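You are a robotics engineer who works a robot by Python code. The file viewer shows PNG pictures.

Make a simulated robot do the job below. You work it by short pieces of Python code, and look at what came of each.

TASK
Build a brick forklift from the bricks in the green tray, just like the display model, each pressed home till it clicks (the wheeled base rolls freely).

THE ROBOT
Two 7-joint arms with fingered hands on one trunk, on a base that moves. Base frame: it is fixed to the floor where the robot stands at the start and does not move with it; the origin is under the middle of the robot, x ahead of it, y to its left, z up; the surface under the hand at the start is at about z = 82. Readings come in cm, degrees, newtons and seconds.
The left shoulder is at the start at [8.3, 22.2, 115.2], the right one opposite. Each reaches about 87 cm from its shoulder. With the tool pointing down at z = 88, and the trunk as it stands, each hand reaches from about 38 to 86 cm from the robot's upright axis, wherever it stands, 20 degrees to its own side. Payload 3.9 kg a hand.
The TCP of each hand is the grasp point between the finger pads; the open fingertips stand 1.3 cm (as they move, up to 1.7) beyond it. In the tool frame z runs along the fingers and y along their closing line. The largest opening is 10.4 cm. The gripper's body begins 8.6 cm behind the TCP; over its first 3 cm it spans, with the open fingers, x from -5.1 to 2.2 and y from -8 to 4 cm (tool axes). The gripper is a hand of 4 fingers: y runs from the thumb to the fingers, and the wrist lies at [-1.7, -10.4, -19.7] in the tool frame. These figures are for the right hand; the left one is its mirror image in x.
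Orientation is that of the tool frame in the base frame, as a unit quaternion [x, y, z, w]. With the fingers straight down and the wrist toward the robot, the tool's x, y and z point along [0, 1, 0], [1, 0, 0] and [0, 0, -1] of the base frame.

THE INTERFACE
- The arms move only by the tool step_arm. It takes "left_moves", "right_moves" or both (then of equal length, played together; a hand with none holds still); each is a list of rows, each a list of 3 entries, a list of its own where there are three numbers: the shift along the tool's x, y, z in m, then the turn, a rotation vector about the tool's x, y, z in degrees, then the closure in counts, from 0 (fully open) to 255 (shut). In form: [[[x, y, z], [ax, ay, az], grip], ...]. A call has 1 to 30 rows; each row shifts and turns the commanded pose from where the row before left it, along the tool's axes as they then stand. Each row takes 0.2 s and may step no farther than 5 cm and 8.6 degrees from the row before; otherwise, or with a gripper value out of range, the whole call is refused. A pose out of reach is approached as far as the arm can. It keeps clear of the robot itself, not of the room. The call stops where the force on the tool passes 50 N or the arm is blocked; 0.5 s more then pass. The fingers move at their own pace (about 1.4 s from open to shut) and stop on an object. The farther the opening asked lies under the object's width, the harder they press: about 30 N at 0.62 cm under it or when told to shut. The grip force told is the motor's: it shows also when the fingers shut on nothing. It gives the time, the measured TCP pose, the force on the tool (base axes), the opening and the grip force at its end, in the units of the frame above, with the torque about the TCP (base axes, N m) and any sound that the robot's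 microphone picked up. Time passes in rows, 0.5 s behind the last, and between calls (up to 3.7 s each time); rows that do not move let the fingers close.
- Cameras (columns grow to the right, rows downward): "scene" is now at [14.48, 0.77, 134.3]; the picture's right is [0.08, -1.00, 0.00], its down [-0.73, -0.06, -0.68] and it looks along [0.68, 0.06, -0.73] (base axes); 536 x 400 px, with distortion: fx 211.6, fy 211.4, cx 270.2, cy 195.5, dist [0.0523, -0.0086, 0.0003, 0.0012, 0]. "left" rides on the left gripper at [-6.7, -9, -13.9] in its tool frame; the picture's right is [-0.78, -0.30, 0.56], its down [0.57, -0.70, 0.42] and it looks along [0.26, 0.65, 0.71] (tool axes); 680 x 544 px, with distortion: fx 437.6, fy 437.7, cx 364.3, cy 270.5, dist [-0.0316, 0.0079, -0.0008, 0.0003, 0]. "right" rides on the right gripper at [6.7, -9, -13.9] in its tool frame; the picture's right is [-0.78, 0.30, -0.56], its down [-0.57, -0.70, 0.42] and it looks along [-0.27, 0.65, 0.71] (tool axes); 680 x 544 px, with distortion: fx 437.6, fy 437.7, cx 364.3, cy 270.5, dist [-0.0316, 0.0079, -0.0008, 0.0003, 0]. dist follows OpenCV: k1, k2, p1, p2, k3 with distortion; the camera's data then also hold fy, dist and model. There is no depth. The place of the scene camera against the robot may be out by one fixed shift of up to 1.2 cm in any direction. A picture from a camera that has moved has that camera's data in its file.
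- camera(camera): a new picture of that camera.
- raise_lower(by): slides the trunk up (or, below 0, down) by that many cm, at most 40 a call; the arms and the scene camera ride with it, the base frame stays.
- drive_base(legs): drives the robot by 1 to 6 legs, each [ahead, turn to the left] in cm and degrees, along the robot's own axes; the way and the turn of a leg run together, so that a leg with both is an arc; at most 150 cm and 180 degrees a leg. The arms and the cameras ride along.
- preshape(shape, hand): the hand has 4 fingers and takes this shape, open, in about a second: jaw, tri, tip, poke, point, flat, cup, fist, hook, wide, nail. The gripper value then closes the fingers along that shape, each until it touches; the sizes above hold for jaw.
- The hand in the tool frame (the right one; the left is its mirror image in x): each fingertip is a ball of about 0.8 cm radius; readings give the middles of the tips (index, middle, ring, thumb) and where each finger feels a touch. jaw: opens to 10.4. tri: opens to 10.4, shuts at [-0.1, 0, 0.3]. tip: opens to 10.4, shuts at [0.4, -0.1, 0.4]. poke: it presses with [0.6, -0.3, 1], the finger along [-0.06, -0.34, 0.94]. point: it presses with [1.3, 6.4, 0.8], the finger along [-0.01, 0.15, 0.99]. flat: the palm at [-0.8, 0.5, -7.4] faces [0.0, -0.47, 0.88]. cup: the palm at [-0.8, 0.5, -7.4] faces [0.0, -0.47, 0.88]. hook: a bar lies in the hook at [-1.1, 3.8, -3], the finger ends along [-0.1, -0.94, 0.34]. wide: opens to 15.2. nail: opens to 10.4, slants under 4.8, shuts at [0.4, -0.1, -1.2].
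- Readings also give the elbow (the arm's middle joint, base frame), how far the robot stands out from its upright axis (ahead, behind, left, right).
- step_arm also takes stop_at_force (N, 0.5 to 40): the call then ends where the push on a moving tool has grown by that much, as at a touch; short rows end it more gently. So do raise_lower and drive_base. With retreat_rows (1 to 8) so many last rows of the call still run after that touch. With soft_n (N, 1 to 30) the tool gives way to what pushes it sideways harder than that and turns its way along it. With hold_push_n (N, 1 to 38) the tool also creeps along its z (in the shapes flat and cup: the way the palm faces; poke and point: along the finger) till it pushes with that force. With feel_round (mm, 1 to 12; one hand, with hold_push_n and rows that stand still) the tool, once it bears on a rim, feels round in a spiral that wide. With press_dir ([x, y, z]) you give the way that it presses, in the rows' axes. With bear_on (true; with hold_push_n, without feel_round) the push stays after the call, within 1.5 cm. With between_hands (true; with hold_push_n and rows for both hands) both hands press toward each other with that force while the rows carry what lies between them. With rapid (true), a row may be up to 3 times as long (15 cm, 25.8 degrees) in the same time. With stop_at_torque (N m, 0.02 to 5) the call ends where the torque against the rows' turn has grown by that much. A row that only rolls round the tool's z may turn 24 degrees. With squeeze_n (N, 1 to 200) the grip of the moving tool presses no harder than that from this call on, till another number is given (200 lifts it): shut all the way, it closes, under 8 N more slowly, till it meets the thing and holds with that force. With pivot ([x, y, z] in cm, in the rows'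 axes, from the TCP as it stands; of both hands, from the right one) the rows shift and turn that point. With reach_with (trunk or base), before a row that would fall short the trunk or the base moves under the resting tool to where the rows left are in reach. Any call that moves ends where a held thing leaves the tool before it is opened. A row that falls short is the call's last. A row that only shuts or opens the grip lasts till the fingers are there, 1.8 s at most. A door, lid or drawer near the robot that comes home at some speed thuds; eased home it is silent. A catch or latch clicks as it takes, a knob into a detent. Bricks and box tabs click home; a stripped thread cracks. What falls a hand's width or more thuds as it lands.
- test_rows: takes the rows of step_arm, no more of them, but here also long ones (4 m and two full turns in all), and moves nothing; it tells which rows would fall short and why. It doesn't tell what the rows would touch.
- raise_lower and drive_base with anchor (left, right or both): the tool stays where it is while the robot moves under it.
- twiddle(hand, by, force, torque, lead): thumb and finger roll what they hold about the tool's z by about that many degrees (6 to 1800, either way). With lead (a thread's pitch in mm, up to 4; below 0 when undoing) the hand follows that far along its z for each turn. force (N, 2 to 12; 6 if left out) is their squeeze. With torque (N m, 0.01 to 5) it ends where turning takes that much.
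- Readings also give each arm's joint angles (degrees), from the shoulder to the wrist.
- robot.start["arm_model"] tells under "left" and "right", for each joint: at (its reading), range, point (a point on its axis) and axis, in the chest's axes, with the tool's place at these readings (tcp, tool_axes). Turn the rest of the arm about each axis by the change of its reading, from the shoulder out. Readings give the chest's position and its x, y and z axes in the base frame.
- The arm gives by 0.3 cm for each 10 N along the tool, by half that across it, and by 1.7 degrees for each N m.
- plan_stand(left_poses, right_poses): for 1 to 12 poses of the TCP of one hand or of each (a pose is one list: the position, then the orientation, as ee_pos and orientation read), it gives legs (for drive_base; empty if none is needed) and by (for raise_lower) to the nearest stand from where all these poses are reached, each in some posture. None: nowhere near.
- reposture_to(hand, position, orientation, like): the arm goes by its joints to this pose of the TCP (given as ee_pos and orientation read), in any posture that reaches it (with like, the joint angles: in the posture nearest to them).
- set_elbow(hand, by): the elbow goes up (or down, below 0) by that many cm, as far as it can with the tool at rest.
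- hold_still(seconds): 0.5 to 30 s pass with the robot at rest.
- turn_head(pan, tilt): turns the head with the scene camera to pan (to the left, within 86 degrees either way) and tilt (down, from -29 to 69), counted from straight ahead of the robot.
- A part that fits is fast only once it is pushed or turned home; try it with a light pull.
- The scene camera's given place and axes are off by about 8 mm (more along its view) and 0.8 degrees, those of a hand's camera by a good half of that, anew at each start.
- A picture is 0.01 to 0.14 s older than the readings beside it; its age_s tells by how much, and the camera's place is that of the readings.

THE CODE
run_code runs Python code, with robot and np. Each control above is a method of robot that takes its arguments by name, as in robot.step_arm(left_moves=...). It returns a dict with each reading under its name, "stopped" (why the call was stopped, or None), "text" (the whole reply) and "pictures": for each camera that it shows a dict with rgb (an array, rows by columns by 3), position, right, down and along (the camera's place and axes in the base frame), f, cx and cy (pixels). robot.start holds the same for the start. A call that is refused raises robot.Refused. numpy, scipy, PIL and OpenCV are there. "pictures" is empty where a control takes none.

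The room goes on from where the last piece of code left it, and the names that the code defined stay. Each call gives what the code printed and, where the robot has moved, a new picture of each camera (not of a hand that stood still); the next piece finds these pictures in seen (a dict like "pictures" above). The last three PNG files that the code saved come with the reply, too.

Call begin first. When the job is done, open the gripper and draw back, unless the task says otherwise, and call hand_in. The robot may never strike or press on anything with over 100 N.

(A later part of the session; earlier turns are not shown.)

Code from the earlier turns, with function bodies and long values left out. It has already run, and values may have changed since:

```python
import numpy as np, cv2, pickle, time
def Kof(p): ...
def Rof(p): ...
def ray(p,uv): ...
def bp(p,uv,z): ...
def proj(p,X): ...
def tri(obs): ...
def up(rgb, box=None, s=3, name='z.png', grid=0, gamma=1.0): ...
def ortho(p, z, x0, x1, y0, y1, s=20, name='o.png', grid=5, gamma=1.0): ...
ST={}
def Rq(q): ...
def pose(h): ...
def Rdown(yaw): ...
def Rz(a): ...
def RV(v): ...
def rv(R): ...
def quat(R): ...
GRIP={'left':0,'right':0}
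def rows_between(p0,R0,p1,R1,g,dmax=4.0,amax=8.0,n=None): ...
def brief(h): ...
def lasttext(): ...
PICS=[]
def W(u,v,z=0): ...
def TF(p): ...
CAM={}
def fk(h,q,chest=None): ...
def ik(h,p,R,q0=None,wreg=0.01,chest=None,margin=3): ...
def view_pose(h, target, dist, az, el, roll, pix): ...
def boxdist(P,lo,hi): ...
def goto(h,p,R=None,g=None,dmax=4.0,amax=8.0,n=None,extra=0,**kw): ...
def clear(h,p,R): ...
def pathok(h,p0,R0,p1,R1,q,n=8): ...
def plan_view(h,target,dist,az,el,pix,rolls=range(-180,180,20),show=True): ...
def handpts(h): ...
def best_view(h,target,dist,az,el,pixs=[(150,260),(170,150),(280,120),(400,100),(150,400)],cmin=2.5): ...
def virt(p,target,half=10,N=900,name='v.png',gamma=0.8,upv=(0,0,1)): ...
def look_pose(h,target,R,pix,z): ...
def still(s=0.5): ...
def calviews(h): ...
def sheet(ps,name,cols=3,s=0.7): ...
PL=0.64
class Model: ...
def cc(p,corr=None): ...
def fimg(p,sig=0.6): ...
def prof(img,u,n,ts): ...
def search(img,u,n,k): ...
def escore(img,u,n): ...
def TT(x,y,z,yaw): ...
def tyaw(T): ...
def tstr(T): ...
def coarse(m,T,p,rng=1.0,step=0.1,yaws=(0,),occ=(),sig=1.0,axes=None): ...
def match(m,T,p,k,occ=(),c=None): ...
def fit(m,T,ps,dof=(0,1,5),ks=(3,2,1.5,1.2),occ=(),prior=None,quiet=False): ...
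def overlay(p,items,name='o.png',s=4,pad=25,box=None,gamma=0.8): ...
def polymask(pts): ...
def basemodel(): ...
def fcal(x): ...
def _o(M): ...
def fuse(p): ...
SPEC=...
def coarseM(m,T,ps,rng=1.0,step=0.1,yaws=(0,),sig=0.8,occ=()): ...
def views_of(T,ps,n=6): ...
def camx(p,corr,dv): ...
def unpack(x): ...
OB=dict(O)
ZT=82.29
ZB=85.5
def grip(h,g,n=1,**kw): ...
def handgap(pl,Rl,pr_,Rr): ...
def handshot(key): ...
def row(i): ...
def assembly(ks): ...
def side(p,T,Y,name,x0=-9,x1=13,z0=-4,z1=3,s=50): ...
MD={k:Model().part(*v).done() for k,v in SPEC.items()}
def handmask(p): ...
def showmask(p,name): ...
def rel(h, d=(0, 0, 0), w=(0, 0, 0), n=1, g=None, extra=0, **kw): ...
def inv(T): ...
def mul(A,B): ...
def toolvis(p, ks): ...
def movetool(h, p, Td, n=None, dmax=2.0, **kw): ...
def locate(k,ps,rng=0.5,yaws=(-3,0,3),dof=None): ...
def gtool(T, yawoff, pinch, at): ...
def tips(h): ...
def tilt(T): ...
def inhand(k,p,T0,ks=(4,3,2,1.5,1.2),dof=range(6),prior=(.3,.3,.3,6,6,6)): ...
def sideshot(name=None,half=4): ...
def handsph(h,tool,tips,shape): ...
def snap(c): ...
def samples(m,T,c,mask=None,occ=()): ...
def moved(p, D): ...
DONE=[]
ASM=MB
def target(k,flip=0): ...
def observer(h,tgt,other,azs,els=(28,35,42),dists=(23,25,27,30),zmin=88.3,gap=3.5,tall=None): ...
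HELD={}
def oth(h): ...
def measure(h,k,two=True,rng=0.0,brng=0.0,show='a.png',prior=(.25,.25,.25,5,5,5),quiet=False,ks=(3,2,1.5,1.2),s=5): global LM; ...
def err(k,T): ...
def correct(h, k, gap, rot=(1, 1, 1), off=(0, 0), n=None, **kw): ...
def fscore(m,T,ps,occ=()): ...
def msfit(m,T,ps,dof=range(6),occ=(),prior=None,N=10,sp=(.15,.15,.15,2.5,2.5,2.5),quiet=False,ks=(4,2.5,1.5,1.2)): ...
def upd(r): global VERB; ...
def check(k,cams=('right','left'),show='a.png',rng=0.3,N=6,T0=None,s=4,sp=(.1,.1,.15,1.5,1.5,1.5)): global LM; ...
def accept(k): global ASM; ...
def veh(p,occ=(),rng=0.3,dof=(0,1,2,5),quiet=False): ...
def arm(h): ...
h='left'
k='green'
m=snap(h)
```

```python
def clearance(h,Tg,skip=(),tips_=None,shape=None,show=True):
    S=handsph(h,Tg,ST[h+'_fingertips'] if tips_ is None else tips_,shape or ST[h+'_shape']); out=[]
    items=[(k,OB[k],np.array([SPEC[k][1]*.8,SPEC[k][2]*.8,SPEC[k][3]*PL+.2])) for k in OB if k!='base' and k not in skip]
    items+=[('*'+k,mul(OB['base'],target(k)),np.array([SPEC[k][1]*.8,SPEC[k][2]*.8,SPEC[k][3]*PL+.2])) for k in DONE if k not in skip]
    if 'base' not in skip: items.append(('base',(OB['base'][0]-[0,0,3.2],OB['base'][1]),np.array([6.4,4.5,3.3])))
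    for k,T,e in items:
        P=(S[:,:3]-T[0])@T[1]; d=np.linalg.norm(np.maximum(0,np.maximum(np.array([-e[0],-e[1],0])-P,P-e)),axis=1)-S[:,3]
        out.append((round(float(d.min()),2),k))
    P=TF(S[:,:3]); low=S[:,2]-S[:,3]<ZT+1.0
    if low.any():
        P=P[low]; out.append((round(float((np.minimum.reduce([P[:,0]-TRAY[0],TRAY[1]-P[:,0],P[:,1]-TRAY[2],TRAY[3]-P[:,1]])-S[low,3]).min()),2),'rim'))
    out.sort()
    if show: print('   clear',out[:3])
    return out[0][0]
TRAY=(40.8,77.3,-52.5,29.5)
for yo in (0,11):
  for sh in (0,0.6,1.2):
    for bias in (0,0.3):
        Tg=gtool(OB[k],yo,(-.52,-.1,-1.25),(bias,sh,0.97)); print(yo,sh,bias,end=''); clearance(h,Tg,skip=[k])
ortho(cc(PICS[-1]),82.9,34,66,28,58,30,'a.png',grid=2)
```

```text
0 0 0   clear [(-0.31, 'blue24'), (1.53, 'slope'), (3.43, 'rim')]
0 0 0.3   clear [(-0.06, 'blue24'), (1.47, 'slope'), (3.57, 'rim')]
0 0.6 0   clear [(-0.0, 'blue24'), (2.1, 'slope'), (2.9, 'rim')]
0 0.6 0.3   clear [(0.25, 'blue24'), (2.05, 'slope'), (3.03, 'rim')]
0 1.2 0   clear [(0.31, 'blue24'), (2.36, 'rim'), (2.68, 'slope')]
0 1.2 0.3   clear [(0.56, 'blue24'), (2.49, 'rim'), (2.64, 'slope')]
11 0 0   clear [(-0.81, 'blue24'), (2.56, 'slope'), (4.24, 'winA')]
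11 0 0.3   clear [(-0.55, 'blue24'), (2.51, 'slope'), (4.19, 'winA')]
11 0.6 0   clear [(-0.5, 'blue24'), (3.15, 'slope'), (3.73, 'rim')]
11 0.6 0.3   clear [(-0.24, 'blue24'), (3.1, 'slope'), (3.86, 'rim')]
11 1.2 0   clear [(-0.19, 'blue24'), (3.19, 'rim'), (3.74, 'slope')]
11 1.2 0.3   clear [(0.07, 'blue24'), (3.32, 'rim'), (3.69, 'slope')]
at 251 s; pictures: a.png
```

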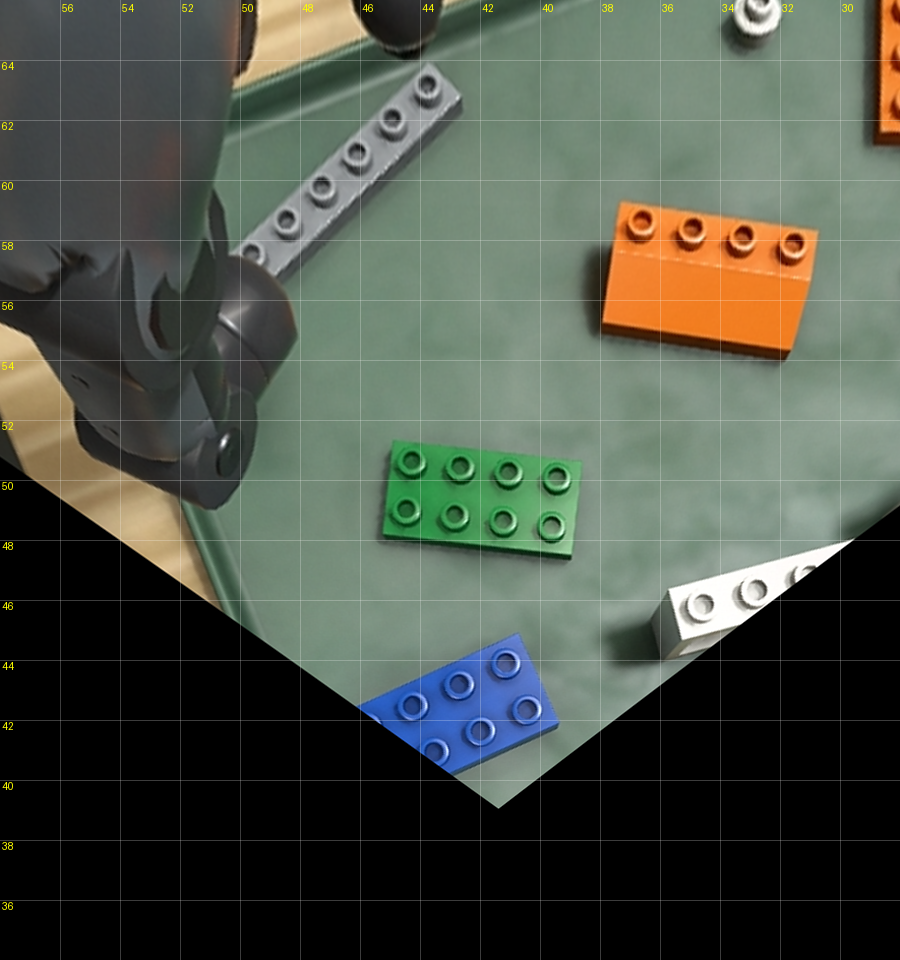

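```python
PN={'left':(-.52,-.1,-1.25),'right':(.5,-.12,-1.25)}
Tg=gtool(OB[k],5,PN[h],(0.45,0.6,0.97)); clearance(h,Tg,skip=[k])
goto(h,Tg[0]+[0,0,6],Tg[1]); goto(h,Tg[0]+[0,0,3],Tg[1],dmax=1.5); still(.5); m=snap(h); OB[k]=locate(k,[m])
Tg=gtool(OB[k],5,PN[h],(0.45,0.6,0.97))
movetool(h,m,(Tg[0]+[0,0,.4],Tg[1]),dmax=.7,stop_at_force=3); brief(h); print(Tg[0])
grip(h,150,6,hold_push_n=3); brief(h); tips(h); print(ST[h+'_mean force'])
m=snap(h); up(m['rgb'],(280,240,480,440),5,'a.png',gamma=.6)
```

```text
clear [(0.14, 'blue24'), (2.52, 'slope'), (3.46, 'rim')]
green score 6.4  fit [49.48 41.95 82.28] yaw -6.40 up [0.000 0.000] n 316 good 0.87
left t 254.9 p [49.89 43.01 82.34] yaw -1.3 z [0.001, 0.001, -1.0] F [-0.2, -0.7, 0.1] M [0.03, -0.05, 0.02] w 4.35 gf 0.1 stop None
[50.1  43.02 82.  ]
left t 256.4 p [49.98 43.06 82.  ] yaw -1.1 z [0.004, 0.001, -1.0] F [0.5, 0.4, 3.8] M [-0.01, 0.06, -0.01] w 4.42 gf 0.1 stop None
   tips [[-0.99, 2.89, -1.21], [1.1, -0.31, -4.61], [3.01, -0.73, -5.49], [-0.01, -2.98, -1.3]]
[0.38, 0.41, 1.36]
at 256 s; pictures: scene, left, a.png
```

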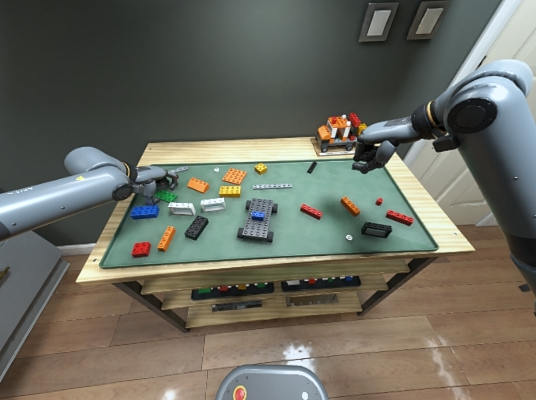

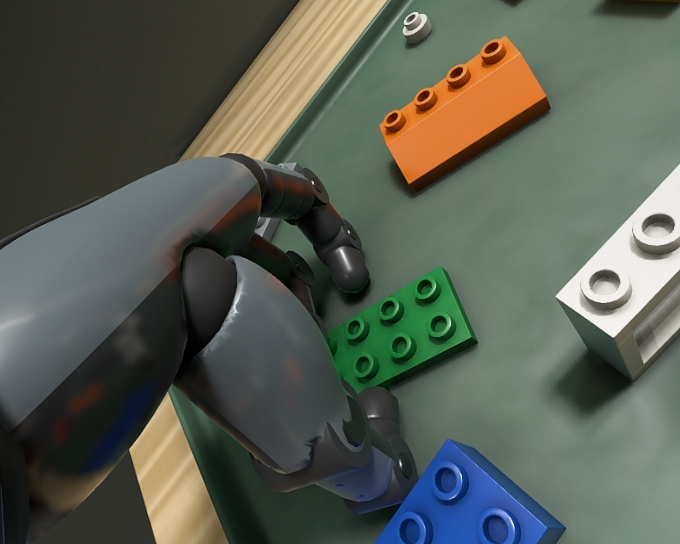

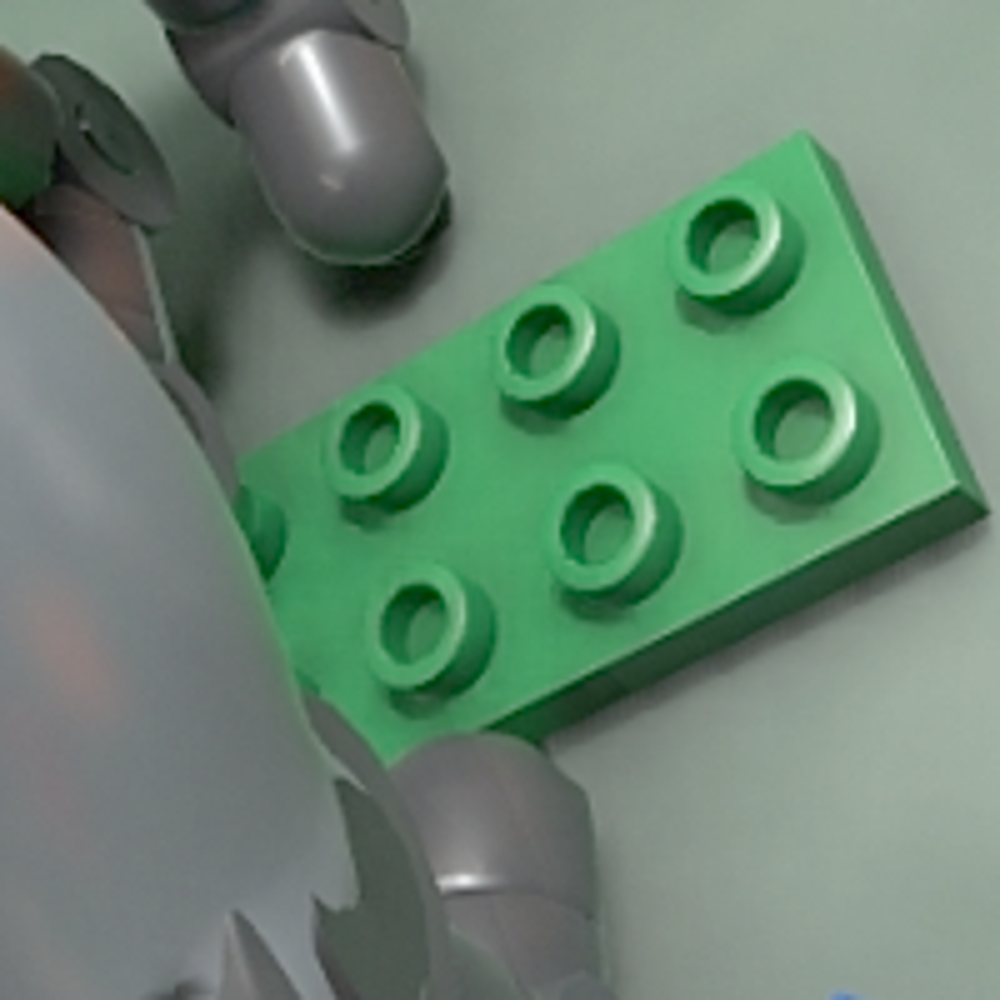

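```python
grip(h,255,8,squeeze_n=5,hold_push_n=3); brief(h); tips(h); print(ST[h+'_touch'])
m=snap(h); T=msfit(MD[k],(OB[k][0]+OB[k][1]@[.45,0,0],OB[k][1]),[m],prior=(.3,.3,.1,3,3,5),sp=(.2,.2,.03,1,1,3)); HELD[h]=mul(inv(m['tool']),T); a=overlay(m,[(MD[k],T)],None,s=4,gamma=.6)
rel(h,(0,0,2.4),n=3); still(.5); brief(h); tips(h); print(ST[h+'_touch'])
def held(h,k,N=8,prior=(.2,.2,.2,5,5,5),sp=(.1,.1,.1,3,3,3)):
    m=snap(h); dof=range(5) if SPEC[k][0]=='round' else range(6)
    T=msfit(MD[k],mul(m['tool'],HELD[h]),[m],dof=dof,prior=[prior[i] for i in dof],sp=sp,N=N); HELD[h]=mul(inv(m['tool']),T); print('   in hand',HELD[h][0],tilt(T))
    return overlay(m,[(MD[k],T)],None,s=4,gamma=.6)
b=held(h,k); sheet([a,b],'a.png',2,1)
```

```text
left t 258.4 p [49.83 42.93 82.32] yaw -1.3 z [0.003, -0.0, -1.0] F [-1.6, -1.4, 3.6] M [-0.01, 0.01, -0.02] w 2.04 gf 5.1 stop None
   tips [[-0.9, 1.44, -1.28], [1.14, -0.32, -5.26], [2.96, -0.75, -6.12], [-0.03, -2.0, -1.31]]
[[-0.71, 1.23, -1.13], None, None, [-0.01, -1.6, -0.45]]
  msfit [49.72 41.94 82.35] yaw -11.31 up [0.006 -0.010] score 0.72 n 256
left t 260.1 p [50.06 43.07 84.35] yaw -1.3 z [0.003, -0.0, -1.0] F [1.1, 1.5, -0.9] M [0.05, -0.03, 0.03] w 1.26 gf 4.6 stop None
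   tips [[-0.8, 1.07, -1.27], [1.07, -0.34, -5.6], [3.01, -0.48, -6.29], [-0.11, -1.7, -1.29]]
[[-0.82, 1.06, -0.7], None, None, [-0.35, -1.21, -0.56]]
  msfit [50.33 42.36 84.08] yaw -9.87 up [-0.201 -0.025] score 0.34 n 220
   in hand [-0.69  0.32  0.37] tilt -11.6 -1.4
at 260 s; pictures: scene, left, a.png
```

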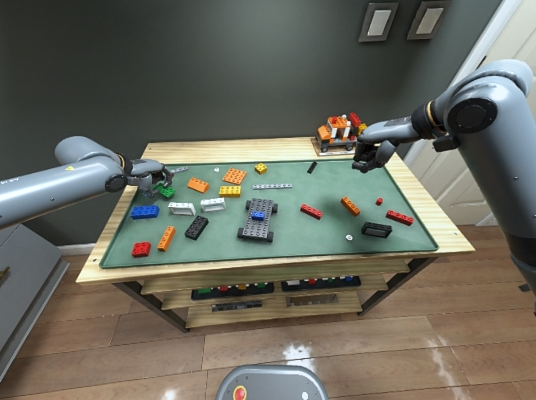

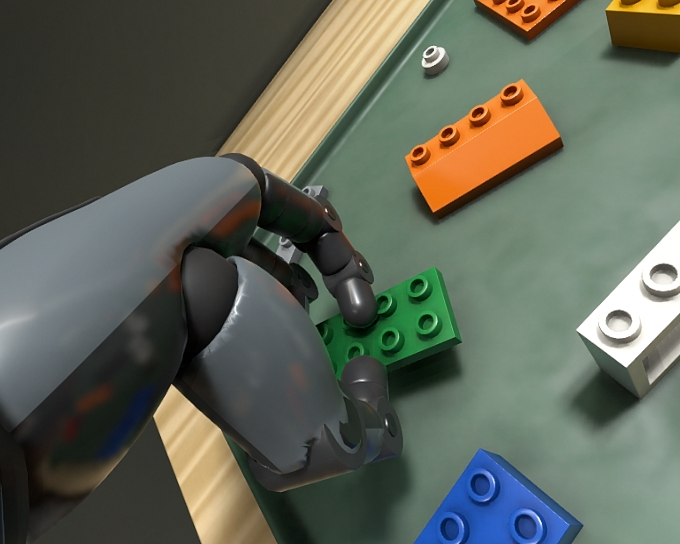

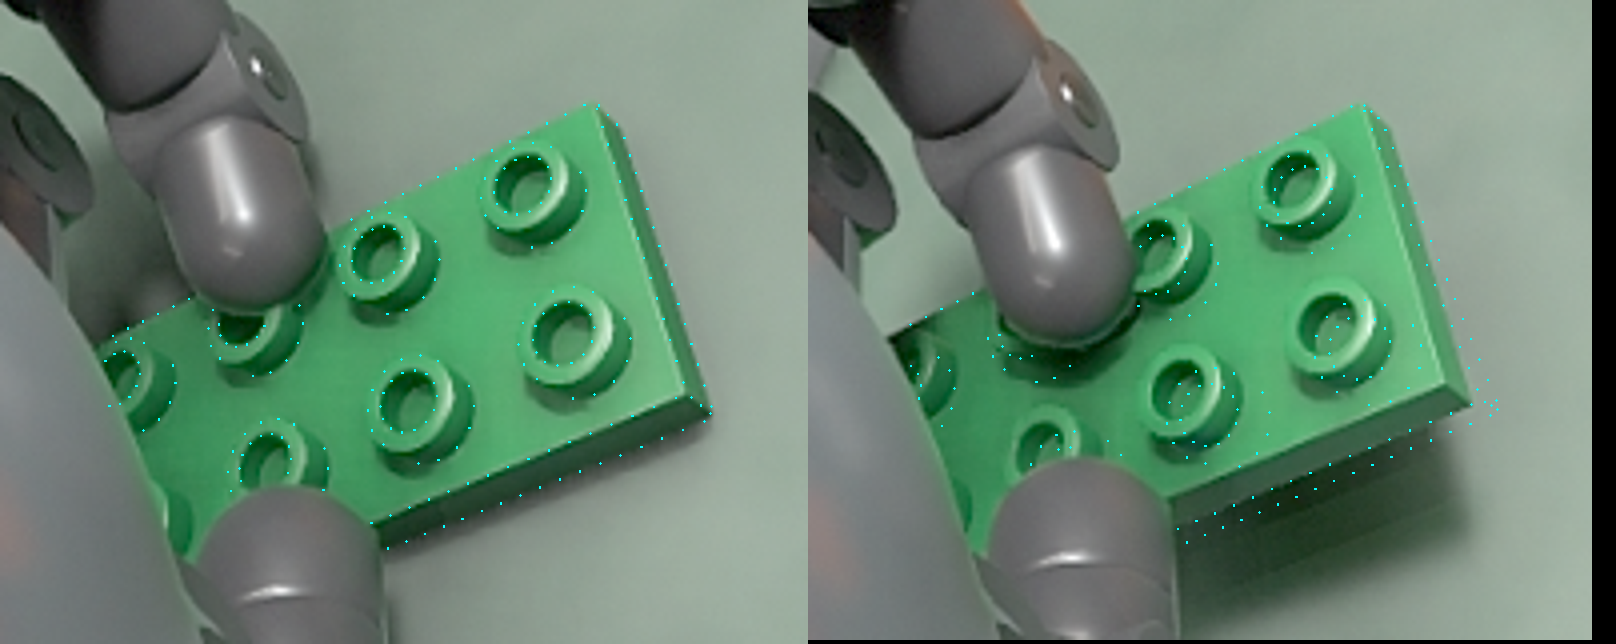

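```python
rel(h,(1.8,0.3,-1.2),n=2); rel(h,(0,0,-0.7),n=3,stop_at_force=2); brief(h); tips(h)
grip(h,145); grip(h,145,2); brief(h); rel(h,(0,0,2.5),n=3); still(.5); m=snap(h)
OB[k]=(OB[k][0]+[2.2,.3,0],Rz(-11)); OB[k]=locate(k,[m],rng=1.0,yaws=(-6,-3,0,3,6)); overlay(m,[(MD[k],OB[k])],'a.png',s=4,gamma=.6)
```

```text
>> ['stopped in row 3 (left hand): the held thing left the tool; the commanded pose is now the measured one']
left t 262.4 p [51.73 43.29 82.49] yaw -1.3 z [0.003, -0.0, -1.0] F [-0.9, 0.1, 1.3] M [-0.03, -0.02, -0.03] w 0.21 gf 5.5 stop stopped in row 3 (left hand): the held thing left the tool; the commanded pose is now the measured one
   tips [[-0.77, 0.36, -1.26], [1.14, -0.35, -5.52], [3.01, -0.48, -6.29], [-0.13, -1.03, -1.35]]
left t 263.9 p [51.82 43.31 82.67] yaw -1.3 z [0.004, 0.001, -1.0] F [0.0, 0.7, -0.2] M [-0.01, 0.01, -0.03] w 4.42 gf 0.2 stop None
green score 3.1  fit [52.66 42.82 82.28] yaw -7.48 up [0.000 0.000] n 342 good 0.19
at 265 s; pictures: scene, left, a.png
```

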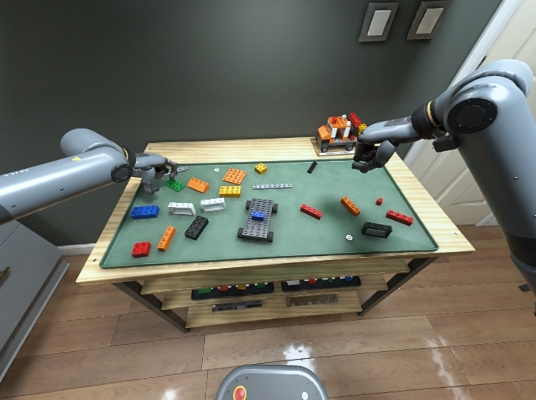

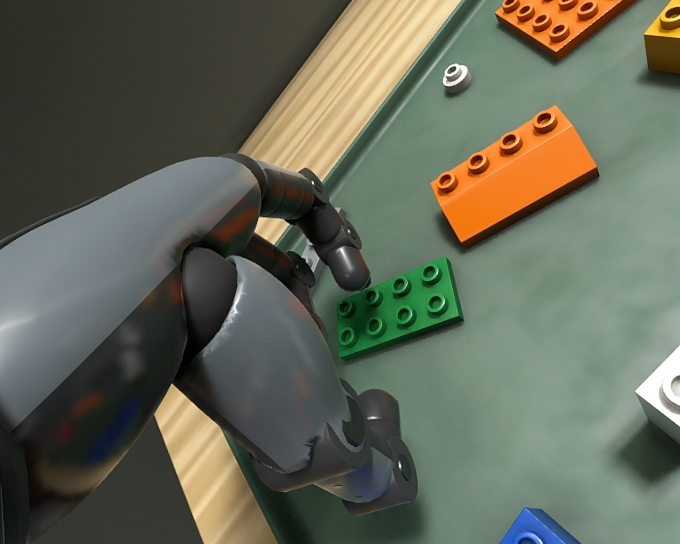

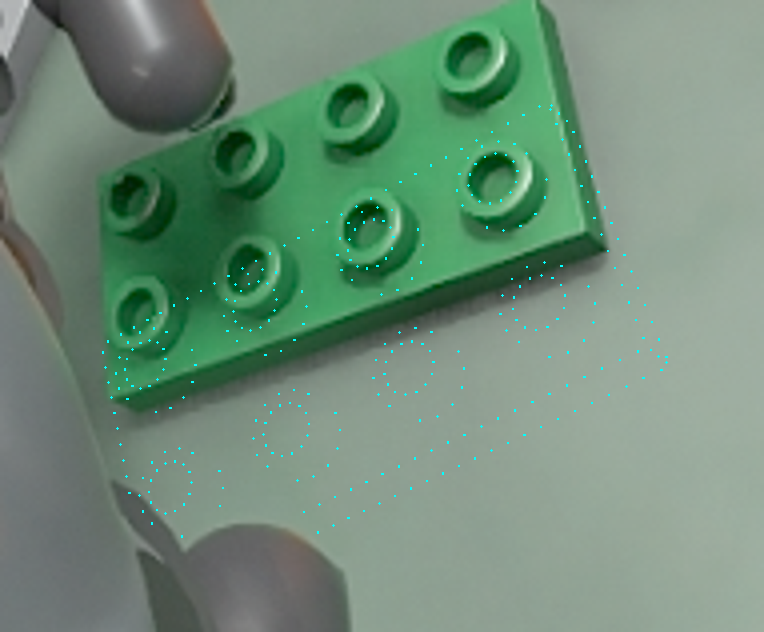

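```python
OB[k]=(OB[k][0]+[1.5,-.2,0],Rz(-13)); OB[k]=locate(k,[m],rng=0.8,yaws=(-6,-3,0,3,6))
Tg=gtool(OB[k],10,PN[h],(0,0,0.97)); clearance(h,Tg,skip=[k])
movetool(h,m,(Tg[0]+[0,0,2],Tg[1])); grip(h,152,2); still(.5); m=snap(h); OB[k]=locate(k,[m]); Tg=gtool(OB[k],10,PN[h],(0,0,0.97)); clearance(h,Tg,skip=[k])
movetool(h,m,(Tg[0]+[0,0,.22],Tg[1]),dmax=.7,stop_at_force=3); still(.5); brief(h); m=snap(h); T=fit(MD[k],OB[k],[m],dof=(0,1,2,5)); print('plate in tool',mul(inv(m['tool']),T)[0],Tg[0])
for g in (175,185,194):
    grip(h,g,4,squeeze_n=4); print(g,ST[h+'_gripper_width'],ST[h+'_grasp_force'],[ST[h+'_fingertips'][i] for i in (0,3)],ST[h+'_touch'],ST[h+'_mean force'])
m=snap(h); T=msfit(MD[k],OB[k],[m],prior=(.3,.3,.1,3,3,5),sp=(.1,.1,.03,1,1,2),N=5); HELD[h]=mul(inv(m['tool']),T); print(HELD[h][0]); overlay(m,[(MD[k],T)],'a.png',s=4,gamma=.6)
```

```text
green score 6.2  fit [54.57 42.43 82.28] yaw -15.93 up [0.000 0.000] n 371 good 0.86
   clear [(1.29, 'forkL'), (2.74, 'slope'), (4.47, 'blue24')]
green score 6.1  fit [54.57 42.40 82.28] yaw -15.95 up [0.000 0.000] n 309 good 0.80
   clear [(1.3, 'forkL'), (2.77, 'slope'), (4.49, 'blue24')]
left t 269.2 p [54.82 43.07 82.2 ] yaw -5.8 z [0.003, -0.0, -1.0] F [0.1, -0.4, 0.4] M [-0.01, 0.01, -0.02] w 4.23 gf 0.0 stop None
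  fit [54.64 42.43 82.33] yaw -15.98 up [0.000 0.000] n 275 good 0.79
plate in tool [-0.57 -0.13 -0.08] [54.72 42.91 82.  ]
175 3.34 0.1 [[-0.87, 2.32, -1.28], [-0.06, -2.5, -1.32]] None [-0.09, 0.28, 0.04]
185 2.91 0.1 [[-0.91, 2.13, -1.2], [-0.13, -2.31, -1.22]] None [-0.06, -0.02, 0.35]
194 2.41 2.3 [[-0.95, 1.7, -1.3], [-0.17, -1.96, -1.47]] [[-0.69, 1.55, -0.65], None, None, [-0.05, -1.39, -0.63]] [0.16, -0.29, 0.98]
  msfit [54.66 42.50 82.26] yaw -15.17 up [0.021 -0.015] score 0.39 n 240
[-0.49 -0.05  0.03]
at 273 s; pictures: scene, left, a.png
```

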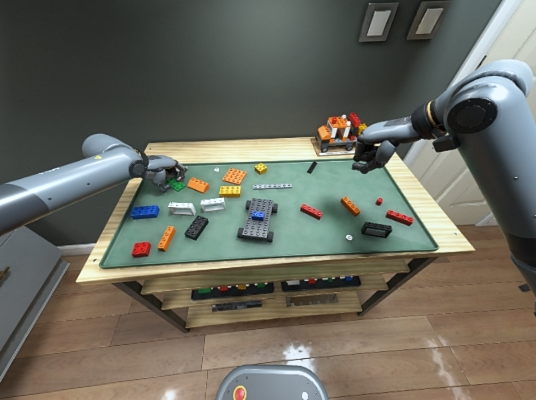

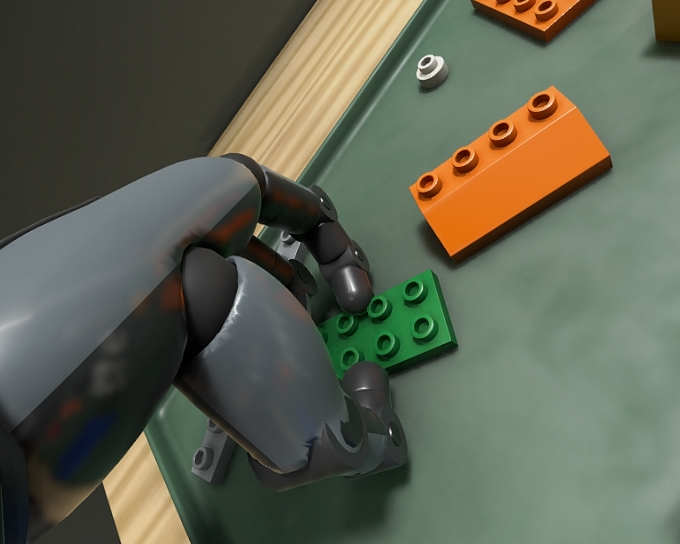

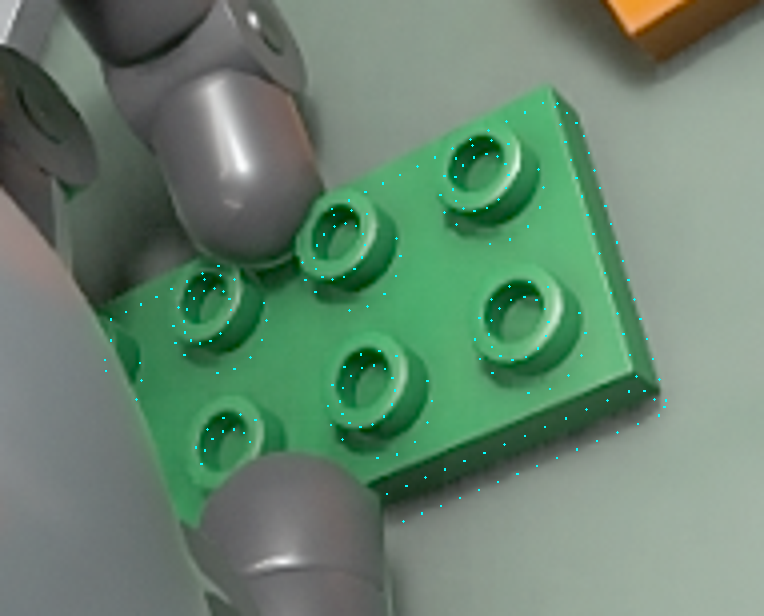

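```python
def held(h,k,N=8,prior=(.2,.2,.2,5,5,5),sp=(.1,.1,.1,3,3,3),rng=0.35):
    m=snap(h); rnd=SPEC[k][0]=='round'; dof=range(5) if rnd else range(6); T=mul(m['tool'],HELD[h])
    if rng: T,_=coarseM(MD[k],T,[m],rng,0.05,yaws=(0,) if rnd else (-4,-2,0,2,4))
    T=msfit(MD[k],T,[m],dof=dof,prior=[prior[i] for i in dof],sp=sp,N=N); HELD[h]=mul(inv(m['tool']),T); print('   in hand',HELD[h][0],tilt(T),'w',ST[h+'_gripper_width'],ST[h+'_grasp_force'])
    return overlay(m,[(MD[k],T)],None,s=4,gamma=.6)
a=held(h,k)
rel(h,(0,0,1),n=3); still(.5); b=held(h,k); print(ST[h+'_touch']); tips(h)
still(5); c=held(h,k); print(ST[h+'_touch']); tips(h)
sheet([a,b,c],'a.png',3,.8)
```

```text
msfit [54.85 42.44 82.28] yaw -15.67 up [0.009 -0.012] score 0.70 n 236
   in hand [-0.53  0.14  0.01] tilt 0.5 -0.7 w 2.41 2.3
   >> ['stopped in row 3 (left hand): the held thing left the tool; the commanded pose is now the measured one']
  msfit [55.14 42.43 82.49] yaw -15.76 up [-0.043 -0.059] score 0.69 n 262
   in hand [-0.54  0.47  0.46] tilt -2.4 -3.4 w 2.41 0.1
None
   tips [[-0.89, 1.98, -1.13], [1.13, -0.44, -4.67], [2.96, -0.7, -5.42], [-0.13, -2.15, -1.33]]
  msfit [55.00 42.49 82.30] yaw -15.53 up [0.006 -0.011] score 0.68 n 271
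   in hand [-0.49  0.33  0.65] tilt 0.4 -0.6 w 2.41 0.1
None
   tips [[-0.89, 1.98, -1.13], [1.13, -0.44, -4.67], [2.96, -0.7, -5.42], [-0.13, -2.15, -1.33]]
at 282 s; pictures: scene, left, a.png
```

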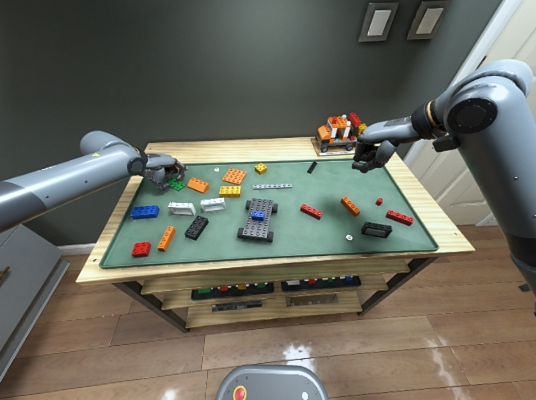

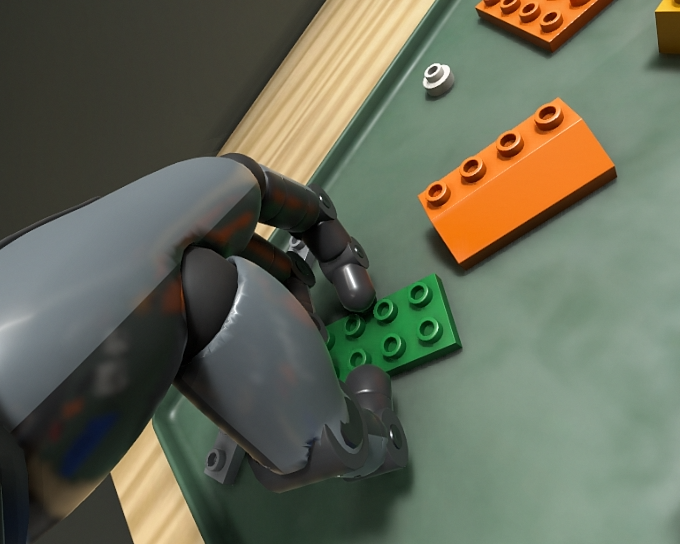

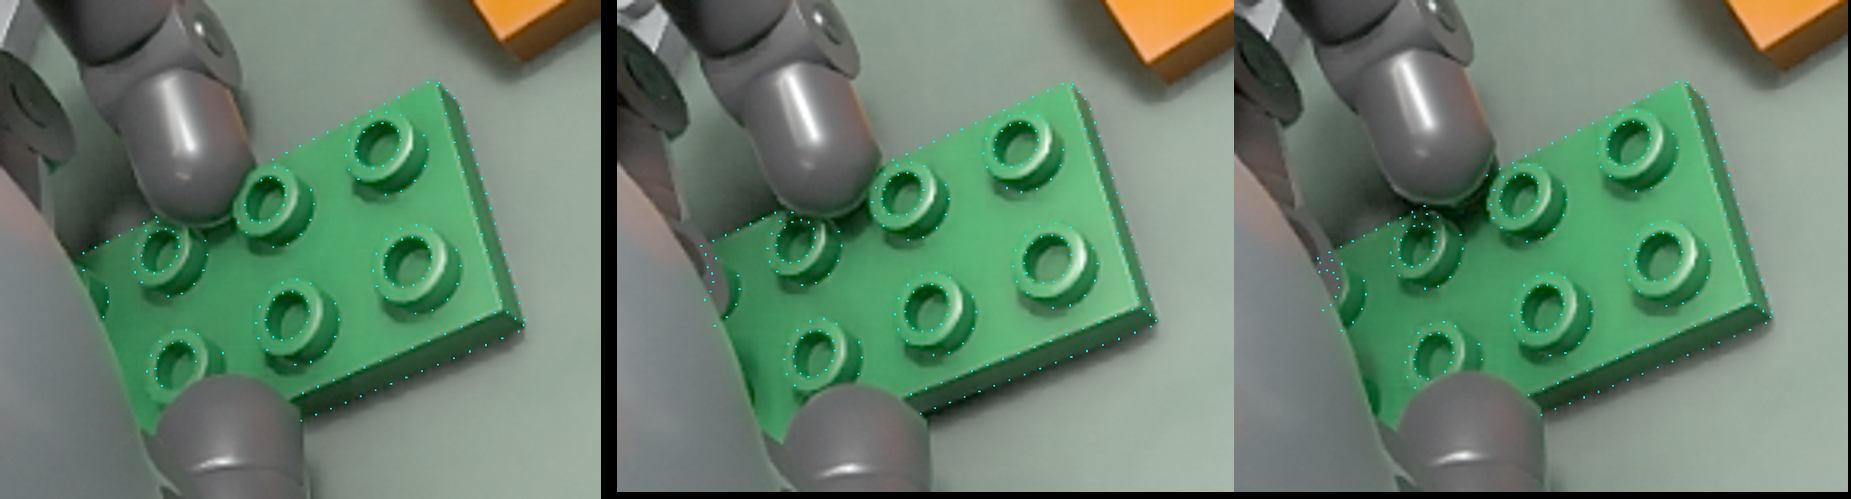

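```python
def tp2(h): return [ST[h+'_fingertips'][i] for i in ((0,1,3) if ST[h+'_shape'] in('tri','jaw') else (0,3))]
def gstat(h): print('   g',GRIP[h],'w',ST[h+'_gripper_width'],'gf',ST[h+'_grasp_force'],'z',ST[h+'_ee_pos'][2],tp2(h),ST[h+'_touch'],ST['last'].get(h+'_mean force'))
grip(h,158); rel(h,(0,0,1)); still(.5); m=snap(h); OB[k]=(np.array([55,42.49,ZT]),Rz(-15.5)); OB[k]=locate(k,[m]); Tg=gtool(OB[k],10,PN[h],(0,0,0.97))
movetool(h,m,(Tg[0]+[0,0,.1],Tg[1]),dmax=.7,stop_at_force=3); grip(h,158,8,hold_push_n=3); gstat(h)
grip(h,190,8,hold_push_n=3,squeeze_n=4); gstat(h)
m=snap(h); HELD[h]=mul(inv(m['tool']),OB[k]); a=held(h,k)
rel(h,(0,0,1.2),n=3); still(.5); b=held(h,k); gstat(h)
still(4); c=held(h,k); gstat(h)
sheet([a,b,c],'a.png',3,.8)
```

```text
green score 6.1  fit [55.07 42.42 82.29] yaw -15.80 up [0.000 0.000] n 317 good 0.82
   g 158 w 3.91 gf 0.0 z 81.92 [[-1.05, 2.57, -1.22], [-0.15, -2.86, -1.31]] None [0.17, -0.39, 3.11]
   g 190 w 2.65 gf 0.4 z 82.0 [[-0.88, 1.88, -1.22], [0.0, -2.28, -1.29]] None [0.01, -0.47, 3.65]
  msfit [54.98 42.44 82.19] yaw -14.70 up [0.003 -0.014] score 0.73 n 243
   in hand [-0.41 -0.11 -0.2 ] tilt 0.1 -0.8 w 2.65 0.4
   >> ['stopped in row 3 (left hand): the held thing left the tool; the commanded pose is now the measured one']
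  msfit [54.89 42.36 83.29] yaw -12.83 up [0.017 -0.036] score 0.26 n 257
   in hand [-0.62 -0.3  -0.07] tilt 1.0 -2.1 w 2.63 0.0
   g 190 w 2.63 gf 0.0 z 83.17 [[-0.94, 2.12, -1.2], [-0.02, -2.2, -1.29]] None [0.31, -0.07, -0.01]
  msfit [55.08 42.56 82.33] yaw -13.02 up [0.007 -0.013] score 0.70 n 260
   in hand [-0.4  -0.13  0.89] tilt 0.4 -0.8 w 2.63 0.0
   g 190 w 2.63 gf 0.0 z 83.16 [[-0.94, 2.12, -1.2], [-0.02, -2.2, -1.29]] None [0.04, 0.12, 0.09]
at 295 s; pictures: scene, left, a.png
```

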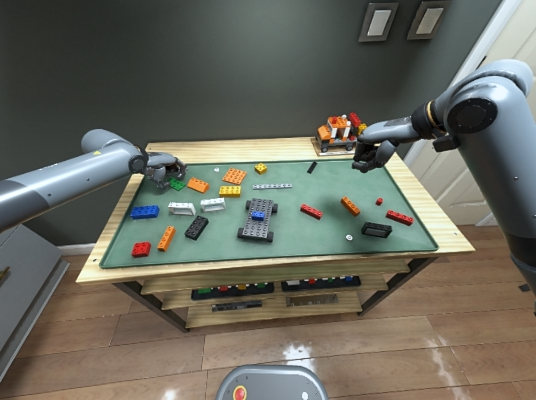

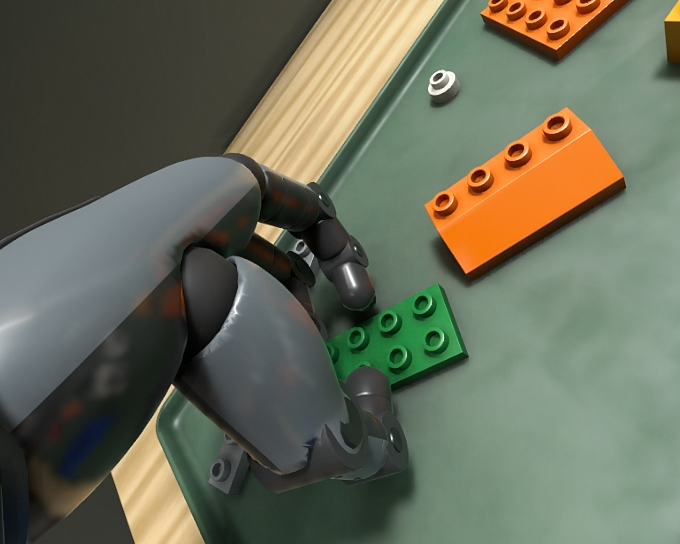

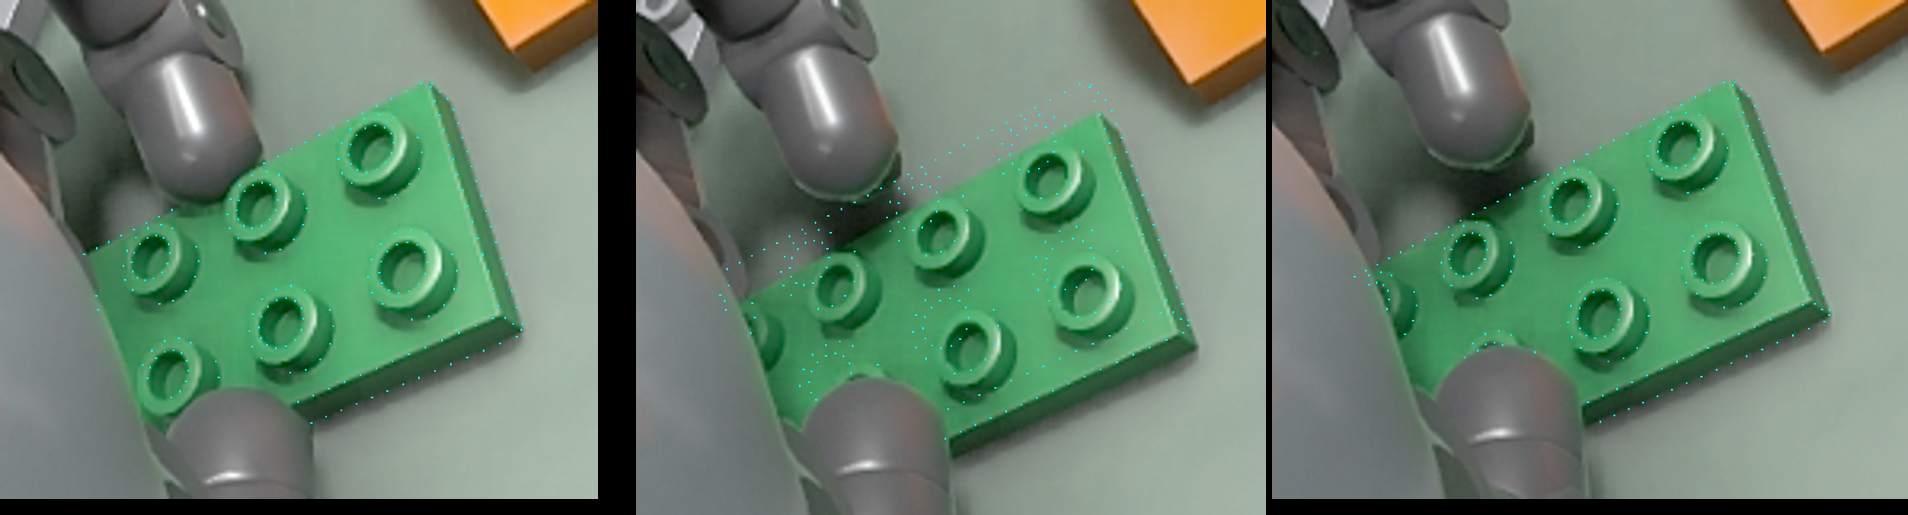

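```python
rel(h,(0,0,3.5),n=3); upd(robot.preshape(shape='tri',hand=h)); grip(h,145); grip(h,145,3); tips(h)
PT={'left':(.05,-.05,.35),'right':(-.05,-.05,.35)}
m=snap(h); OB[k]=(np.array([55.08,42.56,ZT]),Rz(-13)); OB[k]=locate(k,[m])
def gtool(T,yawoff,pinch,at,pitch=0):
    R=Rdown(tyaw(T)+yawoff)@RV([pitch,0,0]); return (T[0]+T[1]@np.asarray(at,float)-R@np.asarray(pinch,float),R)
Tg=gtool(OB[k],0,PT[h],(0,0,0.97),-1.5); clearance(h,Tg,skip=[k]); print((Tg[1]@np.array(ST[h+'_fingertips']).T).T[:,2])
movetool(h,m,(Tg[0]+[0,0,2],Tg[1])); still(.5); m=snap(h); OB[k]=locate(k,[m]); Tg=gtool(OB[k],0,PT[h],(0,0,0.97),-1.5)
movetool(h,m,(Tg[0]+[0,0,.15],Tg[1]),dmax=.7,stop_at_force=3); grip(h,145,8,hold_push_n=3); gstat(h); print(Tg[0],ST[h+'_moment'])
for g in (182,192):
    grip(h,g,6,hold_push_n=3,squeeze_n=4); gstat(h)
m=snap(h); HELD[h]=mul(inv(m['tool']),OB[k]); a=held(h,k); sheet([a],'a.png',1,1)
```

```text
tips [[-1.02, 3.01, 0.41], [1.13, 2.97, 0.45], [2.98, -0.76, -5.25], [0.03, -3.15, 0.31]]
green score 6.2  fit [55.05 42.53 82.29] yaw -13.19 up [0.000 0.000] n 303 good 0.89
   clear [(1.88, 'slope'), (2.11, 'forkL'), (5.47, 'rim')]
[-0.33 -0.37  5.23 -0.39]
green score 6.5  fit [55.04 42.47 82.29] yaw -13.14 up [0.000 0.000] n 257 good 0.87
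   g 145 w 4.37 gf 0.1 z 83.77 [[-1.02, 3.01, 0.41], [1.13, 2.97, 0.45], [0.03, -3.15, 0.31]] None [-0.17, 0.01, 2.73]
[55.07 42.41 83.61] [0.02, 0.18, -0.01]
   g 182 w 3.06 gf 0.1 z 83.75 [[-0.84, 2.36, 0.35], [1.07, 2.37, 0.42], [0.04, -2.35, 0.3]] None [-0.36, 0.07, 2.24]
   g 192 w 2.52 gf 0.1 z 83.92 [[-0.91, 2.02, 0.43], [1.02, 2.09, 0.23], [-0.03, -1.94, 0.23]] None [-0.68, 0.13, 4.15]
  msfit [55.10 42.53 82.26] yaw -12.97 up [-0.003 -0.014] score 0.76 n 198
   in hand [0.14 0.04 1.67] tilt -0.2 -0.8 w 2.52 0.1
at 308 s; pictures: scene, left, a.png
```

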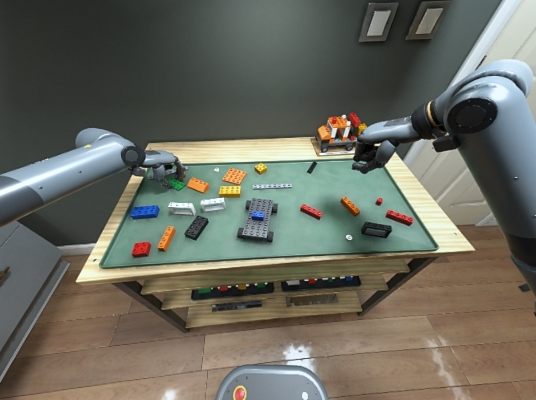

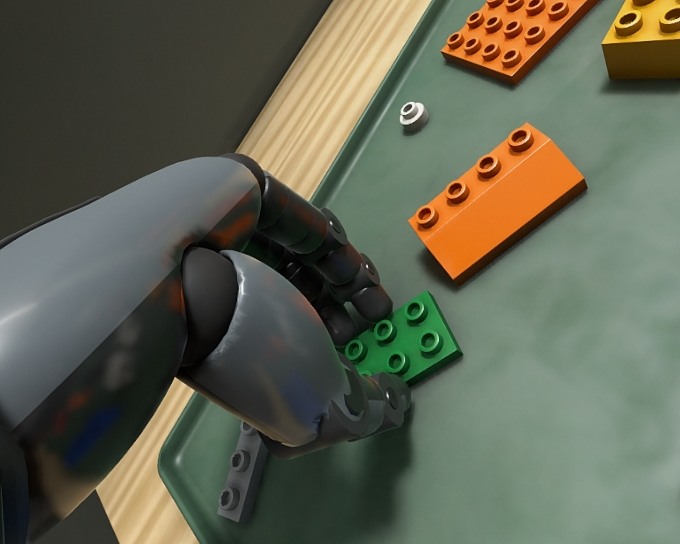

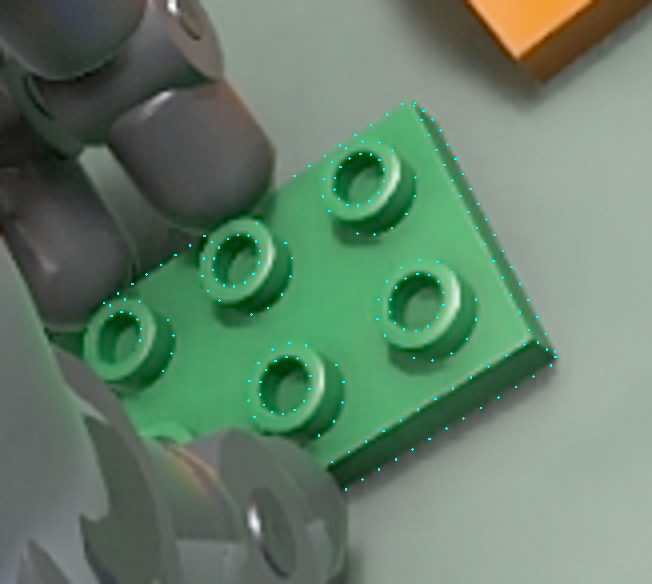

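```python
grip(h,150); rel(h,(0,0,3),n=3); upd(robot.preshape(shape='nail',hand=h)); grip(h,158); grip(h,158,4); tips(h)
def nail_down(h,k,at=(0,0),yo=10,push=6,flip=0):
    m=snap(h); OB[k]=locate(k,[m]); Tg=gtool(OB[k],yo+flip,PN[h],(at[0],at[1],0.97)); clearance(h,Tg,skip=[k])
    movetool(h,m,(Tg[0]+[0,0,2],Tg[1])); still(.5); m=snap(h); OB[k]=locate(k,[m]); Tg=gtool(OB[k],yo+flip,PN[h],(at[0],at[1],0.97))
    movetool(h,m,(Tg[0]+[0,0,.1],Tg[1]),dmax=.7,stop_at_force=3); grip(h,GRIP[h],8,hold_push_n=push); gstat(h)
nail_down(h,k)
grip(h,203,8,squeeze_n=6); gstat(h)
m=snap(h); HELD[h]=mul(inv(m['tool']),OB[k]); a=held(h,k)
rel(h,(0,0,1.2),n=3); still(.5); b=held(h,k); gstat(h)
still(3); c=held(h,k); gstat(h)
sheet([a,b,c],'a.png',3,.8)
```

```text
tips [[-0.95, 2.68, -1.14], [1.08, -0.25, -4.55], [3.0, -0.68, -5.38], [0.02, -2.79, -1.27]]
green score 6.2  fit [55.00 42.52 82.29] yaw -13.08 up [0.000 0.000] n 285 good 0.82
   clear [(1.09, 'forkL'), (3.23, 'slope'), (4.98, 'blue24')]
green score 6.3  fit [55.05 42.50 82.29] yaw -13.11 up [0.000 0.000] n 305 good 0.83
   g 158 w 4.04 gf 0.0 z 81.89 [[-0.95, 2.68, -1.14], [0.02, -2.79, -1.27]] [[-1.41, 2.24, -0.52], None, None, [-0.44, -2.49, -0.43]] [-0.21, 0.4, 5.18]
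   g 203 w 2.6 gf 5.9 z 82.1 [[-0.85, 1.9, -1.34], [-0.02, -2.18, -1.41]] [[-0.73, 1.4, -0.59], None, None, [-0.08, -1.58, -0.56]] [-0.62, -0.63, 6.73]
  msfit [55.08 42.53 82.25] yaw -12.18 up [0.004 -0.012] score 0.72 n 240
   in hand [-0.28 -0.04 -0.08] tilt 0.2 -0.7 w 2.6 5.9
   >> ['stopped in row 3 (left hand): the held thing left the tool; the commanded pose is now the measured one']
  msfit [55.99 42.33 82.42] yaw -15.88 up [-0.020 -0.036] score 0.68 n 253
   in hand [-0.58  0.76  0.45] tilt -1.1 -2.1 w 2.03 0.1
   g 203 w 2.03 gf 0.1 z 82.88 [[-0.97, 1.77, -1.19], [-0.1, -1.95, -1.29]] None [0.36, -0.16, -0.23]
  msfit [55.97 42.40 82.41] yaw -15.55 up [0.014 0.019] score 0.70 n 248
   in hand [-0.51  0.73  0.47] tilt 0.8 1.1 w 2.03 0.0
   g 203 w 2.03 gf 0.0 z 82.89 [[-0.97, 1.77, -1.19], [-0.1, -1.95, -1.29]] None [0.16, 0.41, 0.28]
at 328 s; pictures: scene, left, a.png
```

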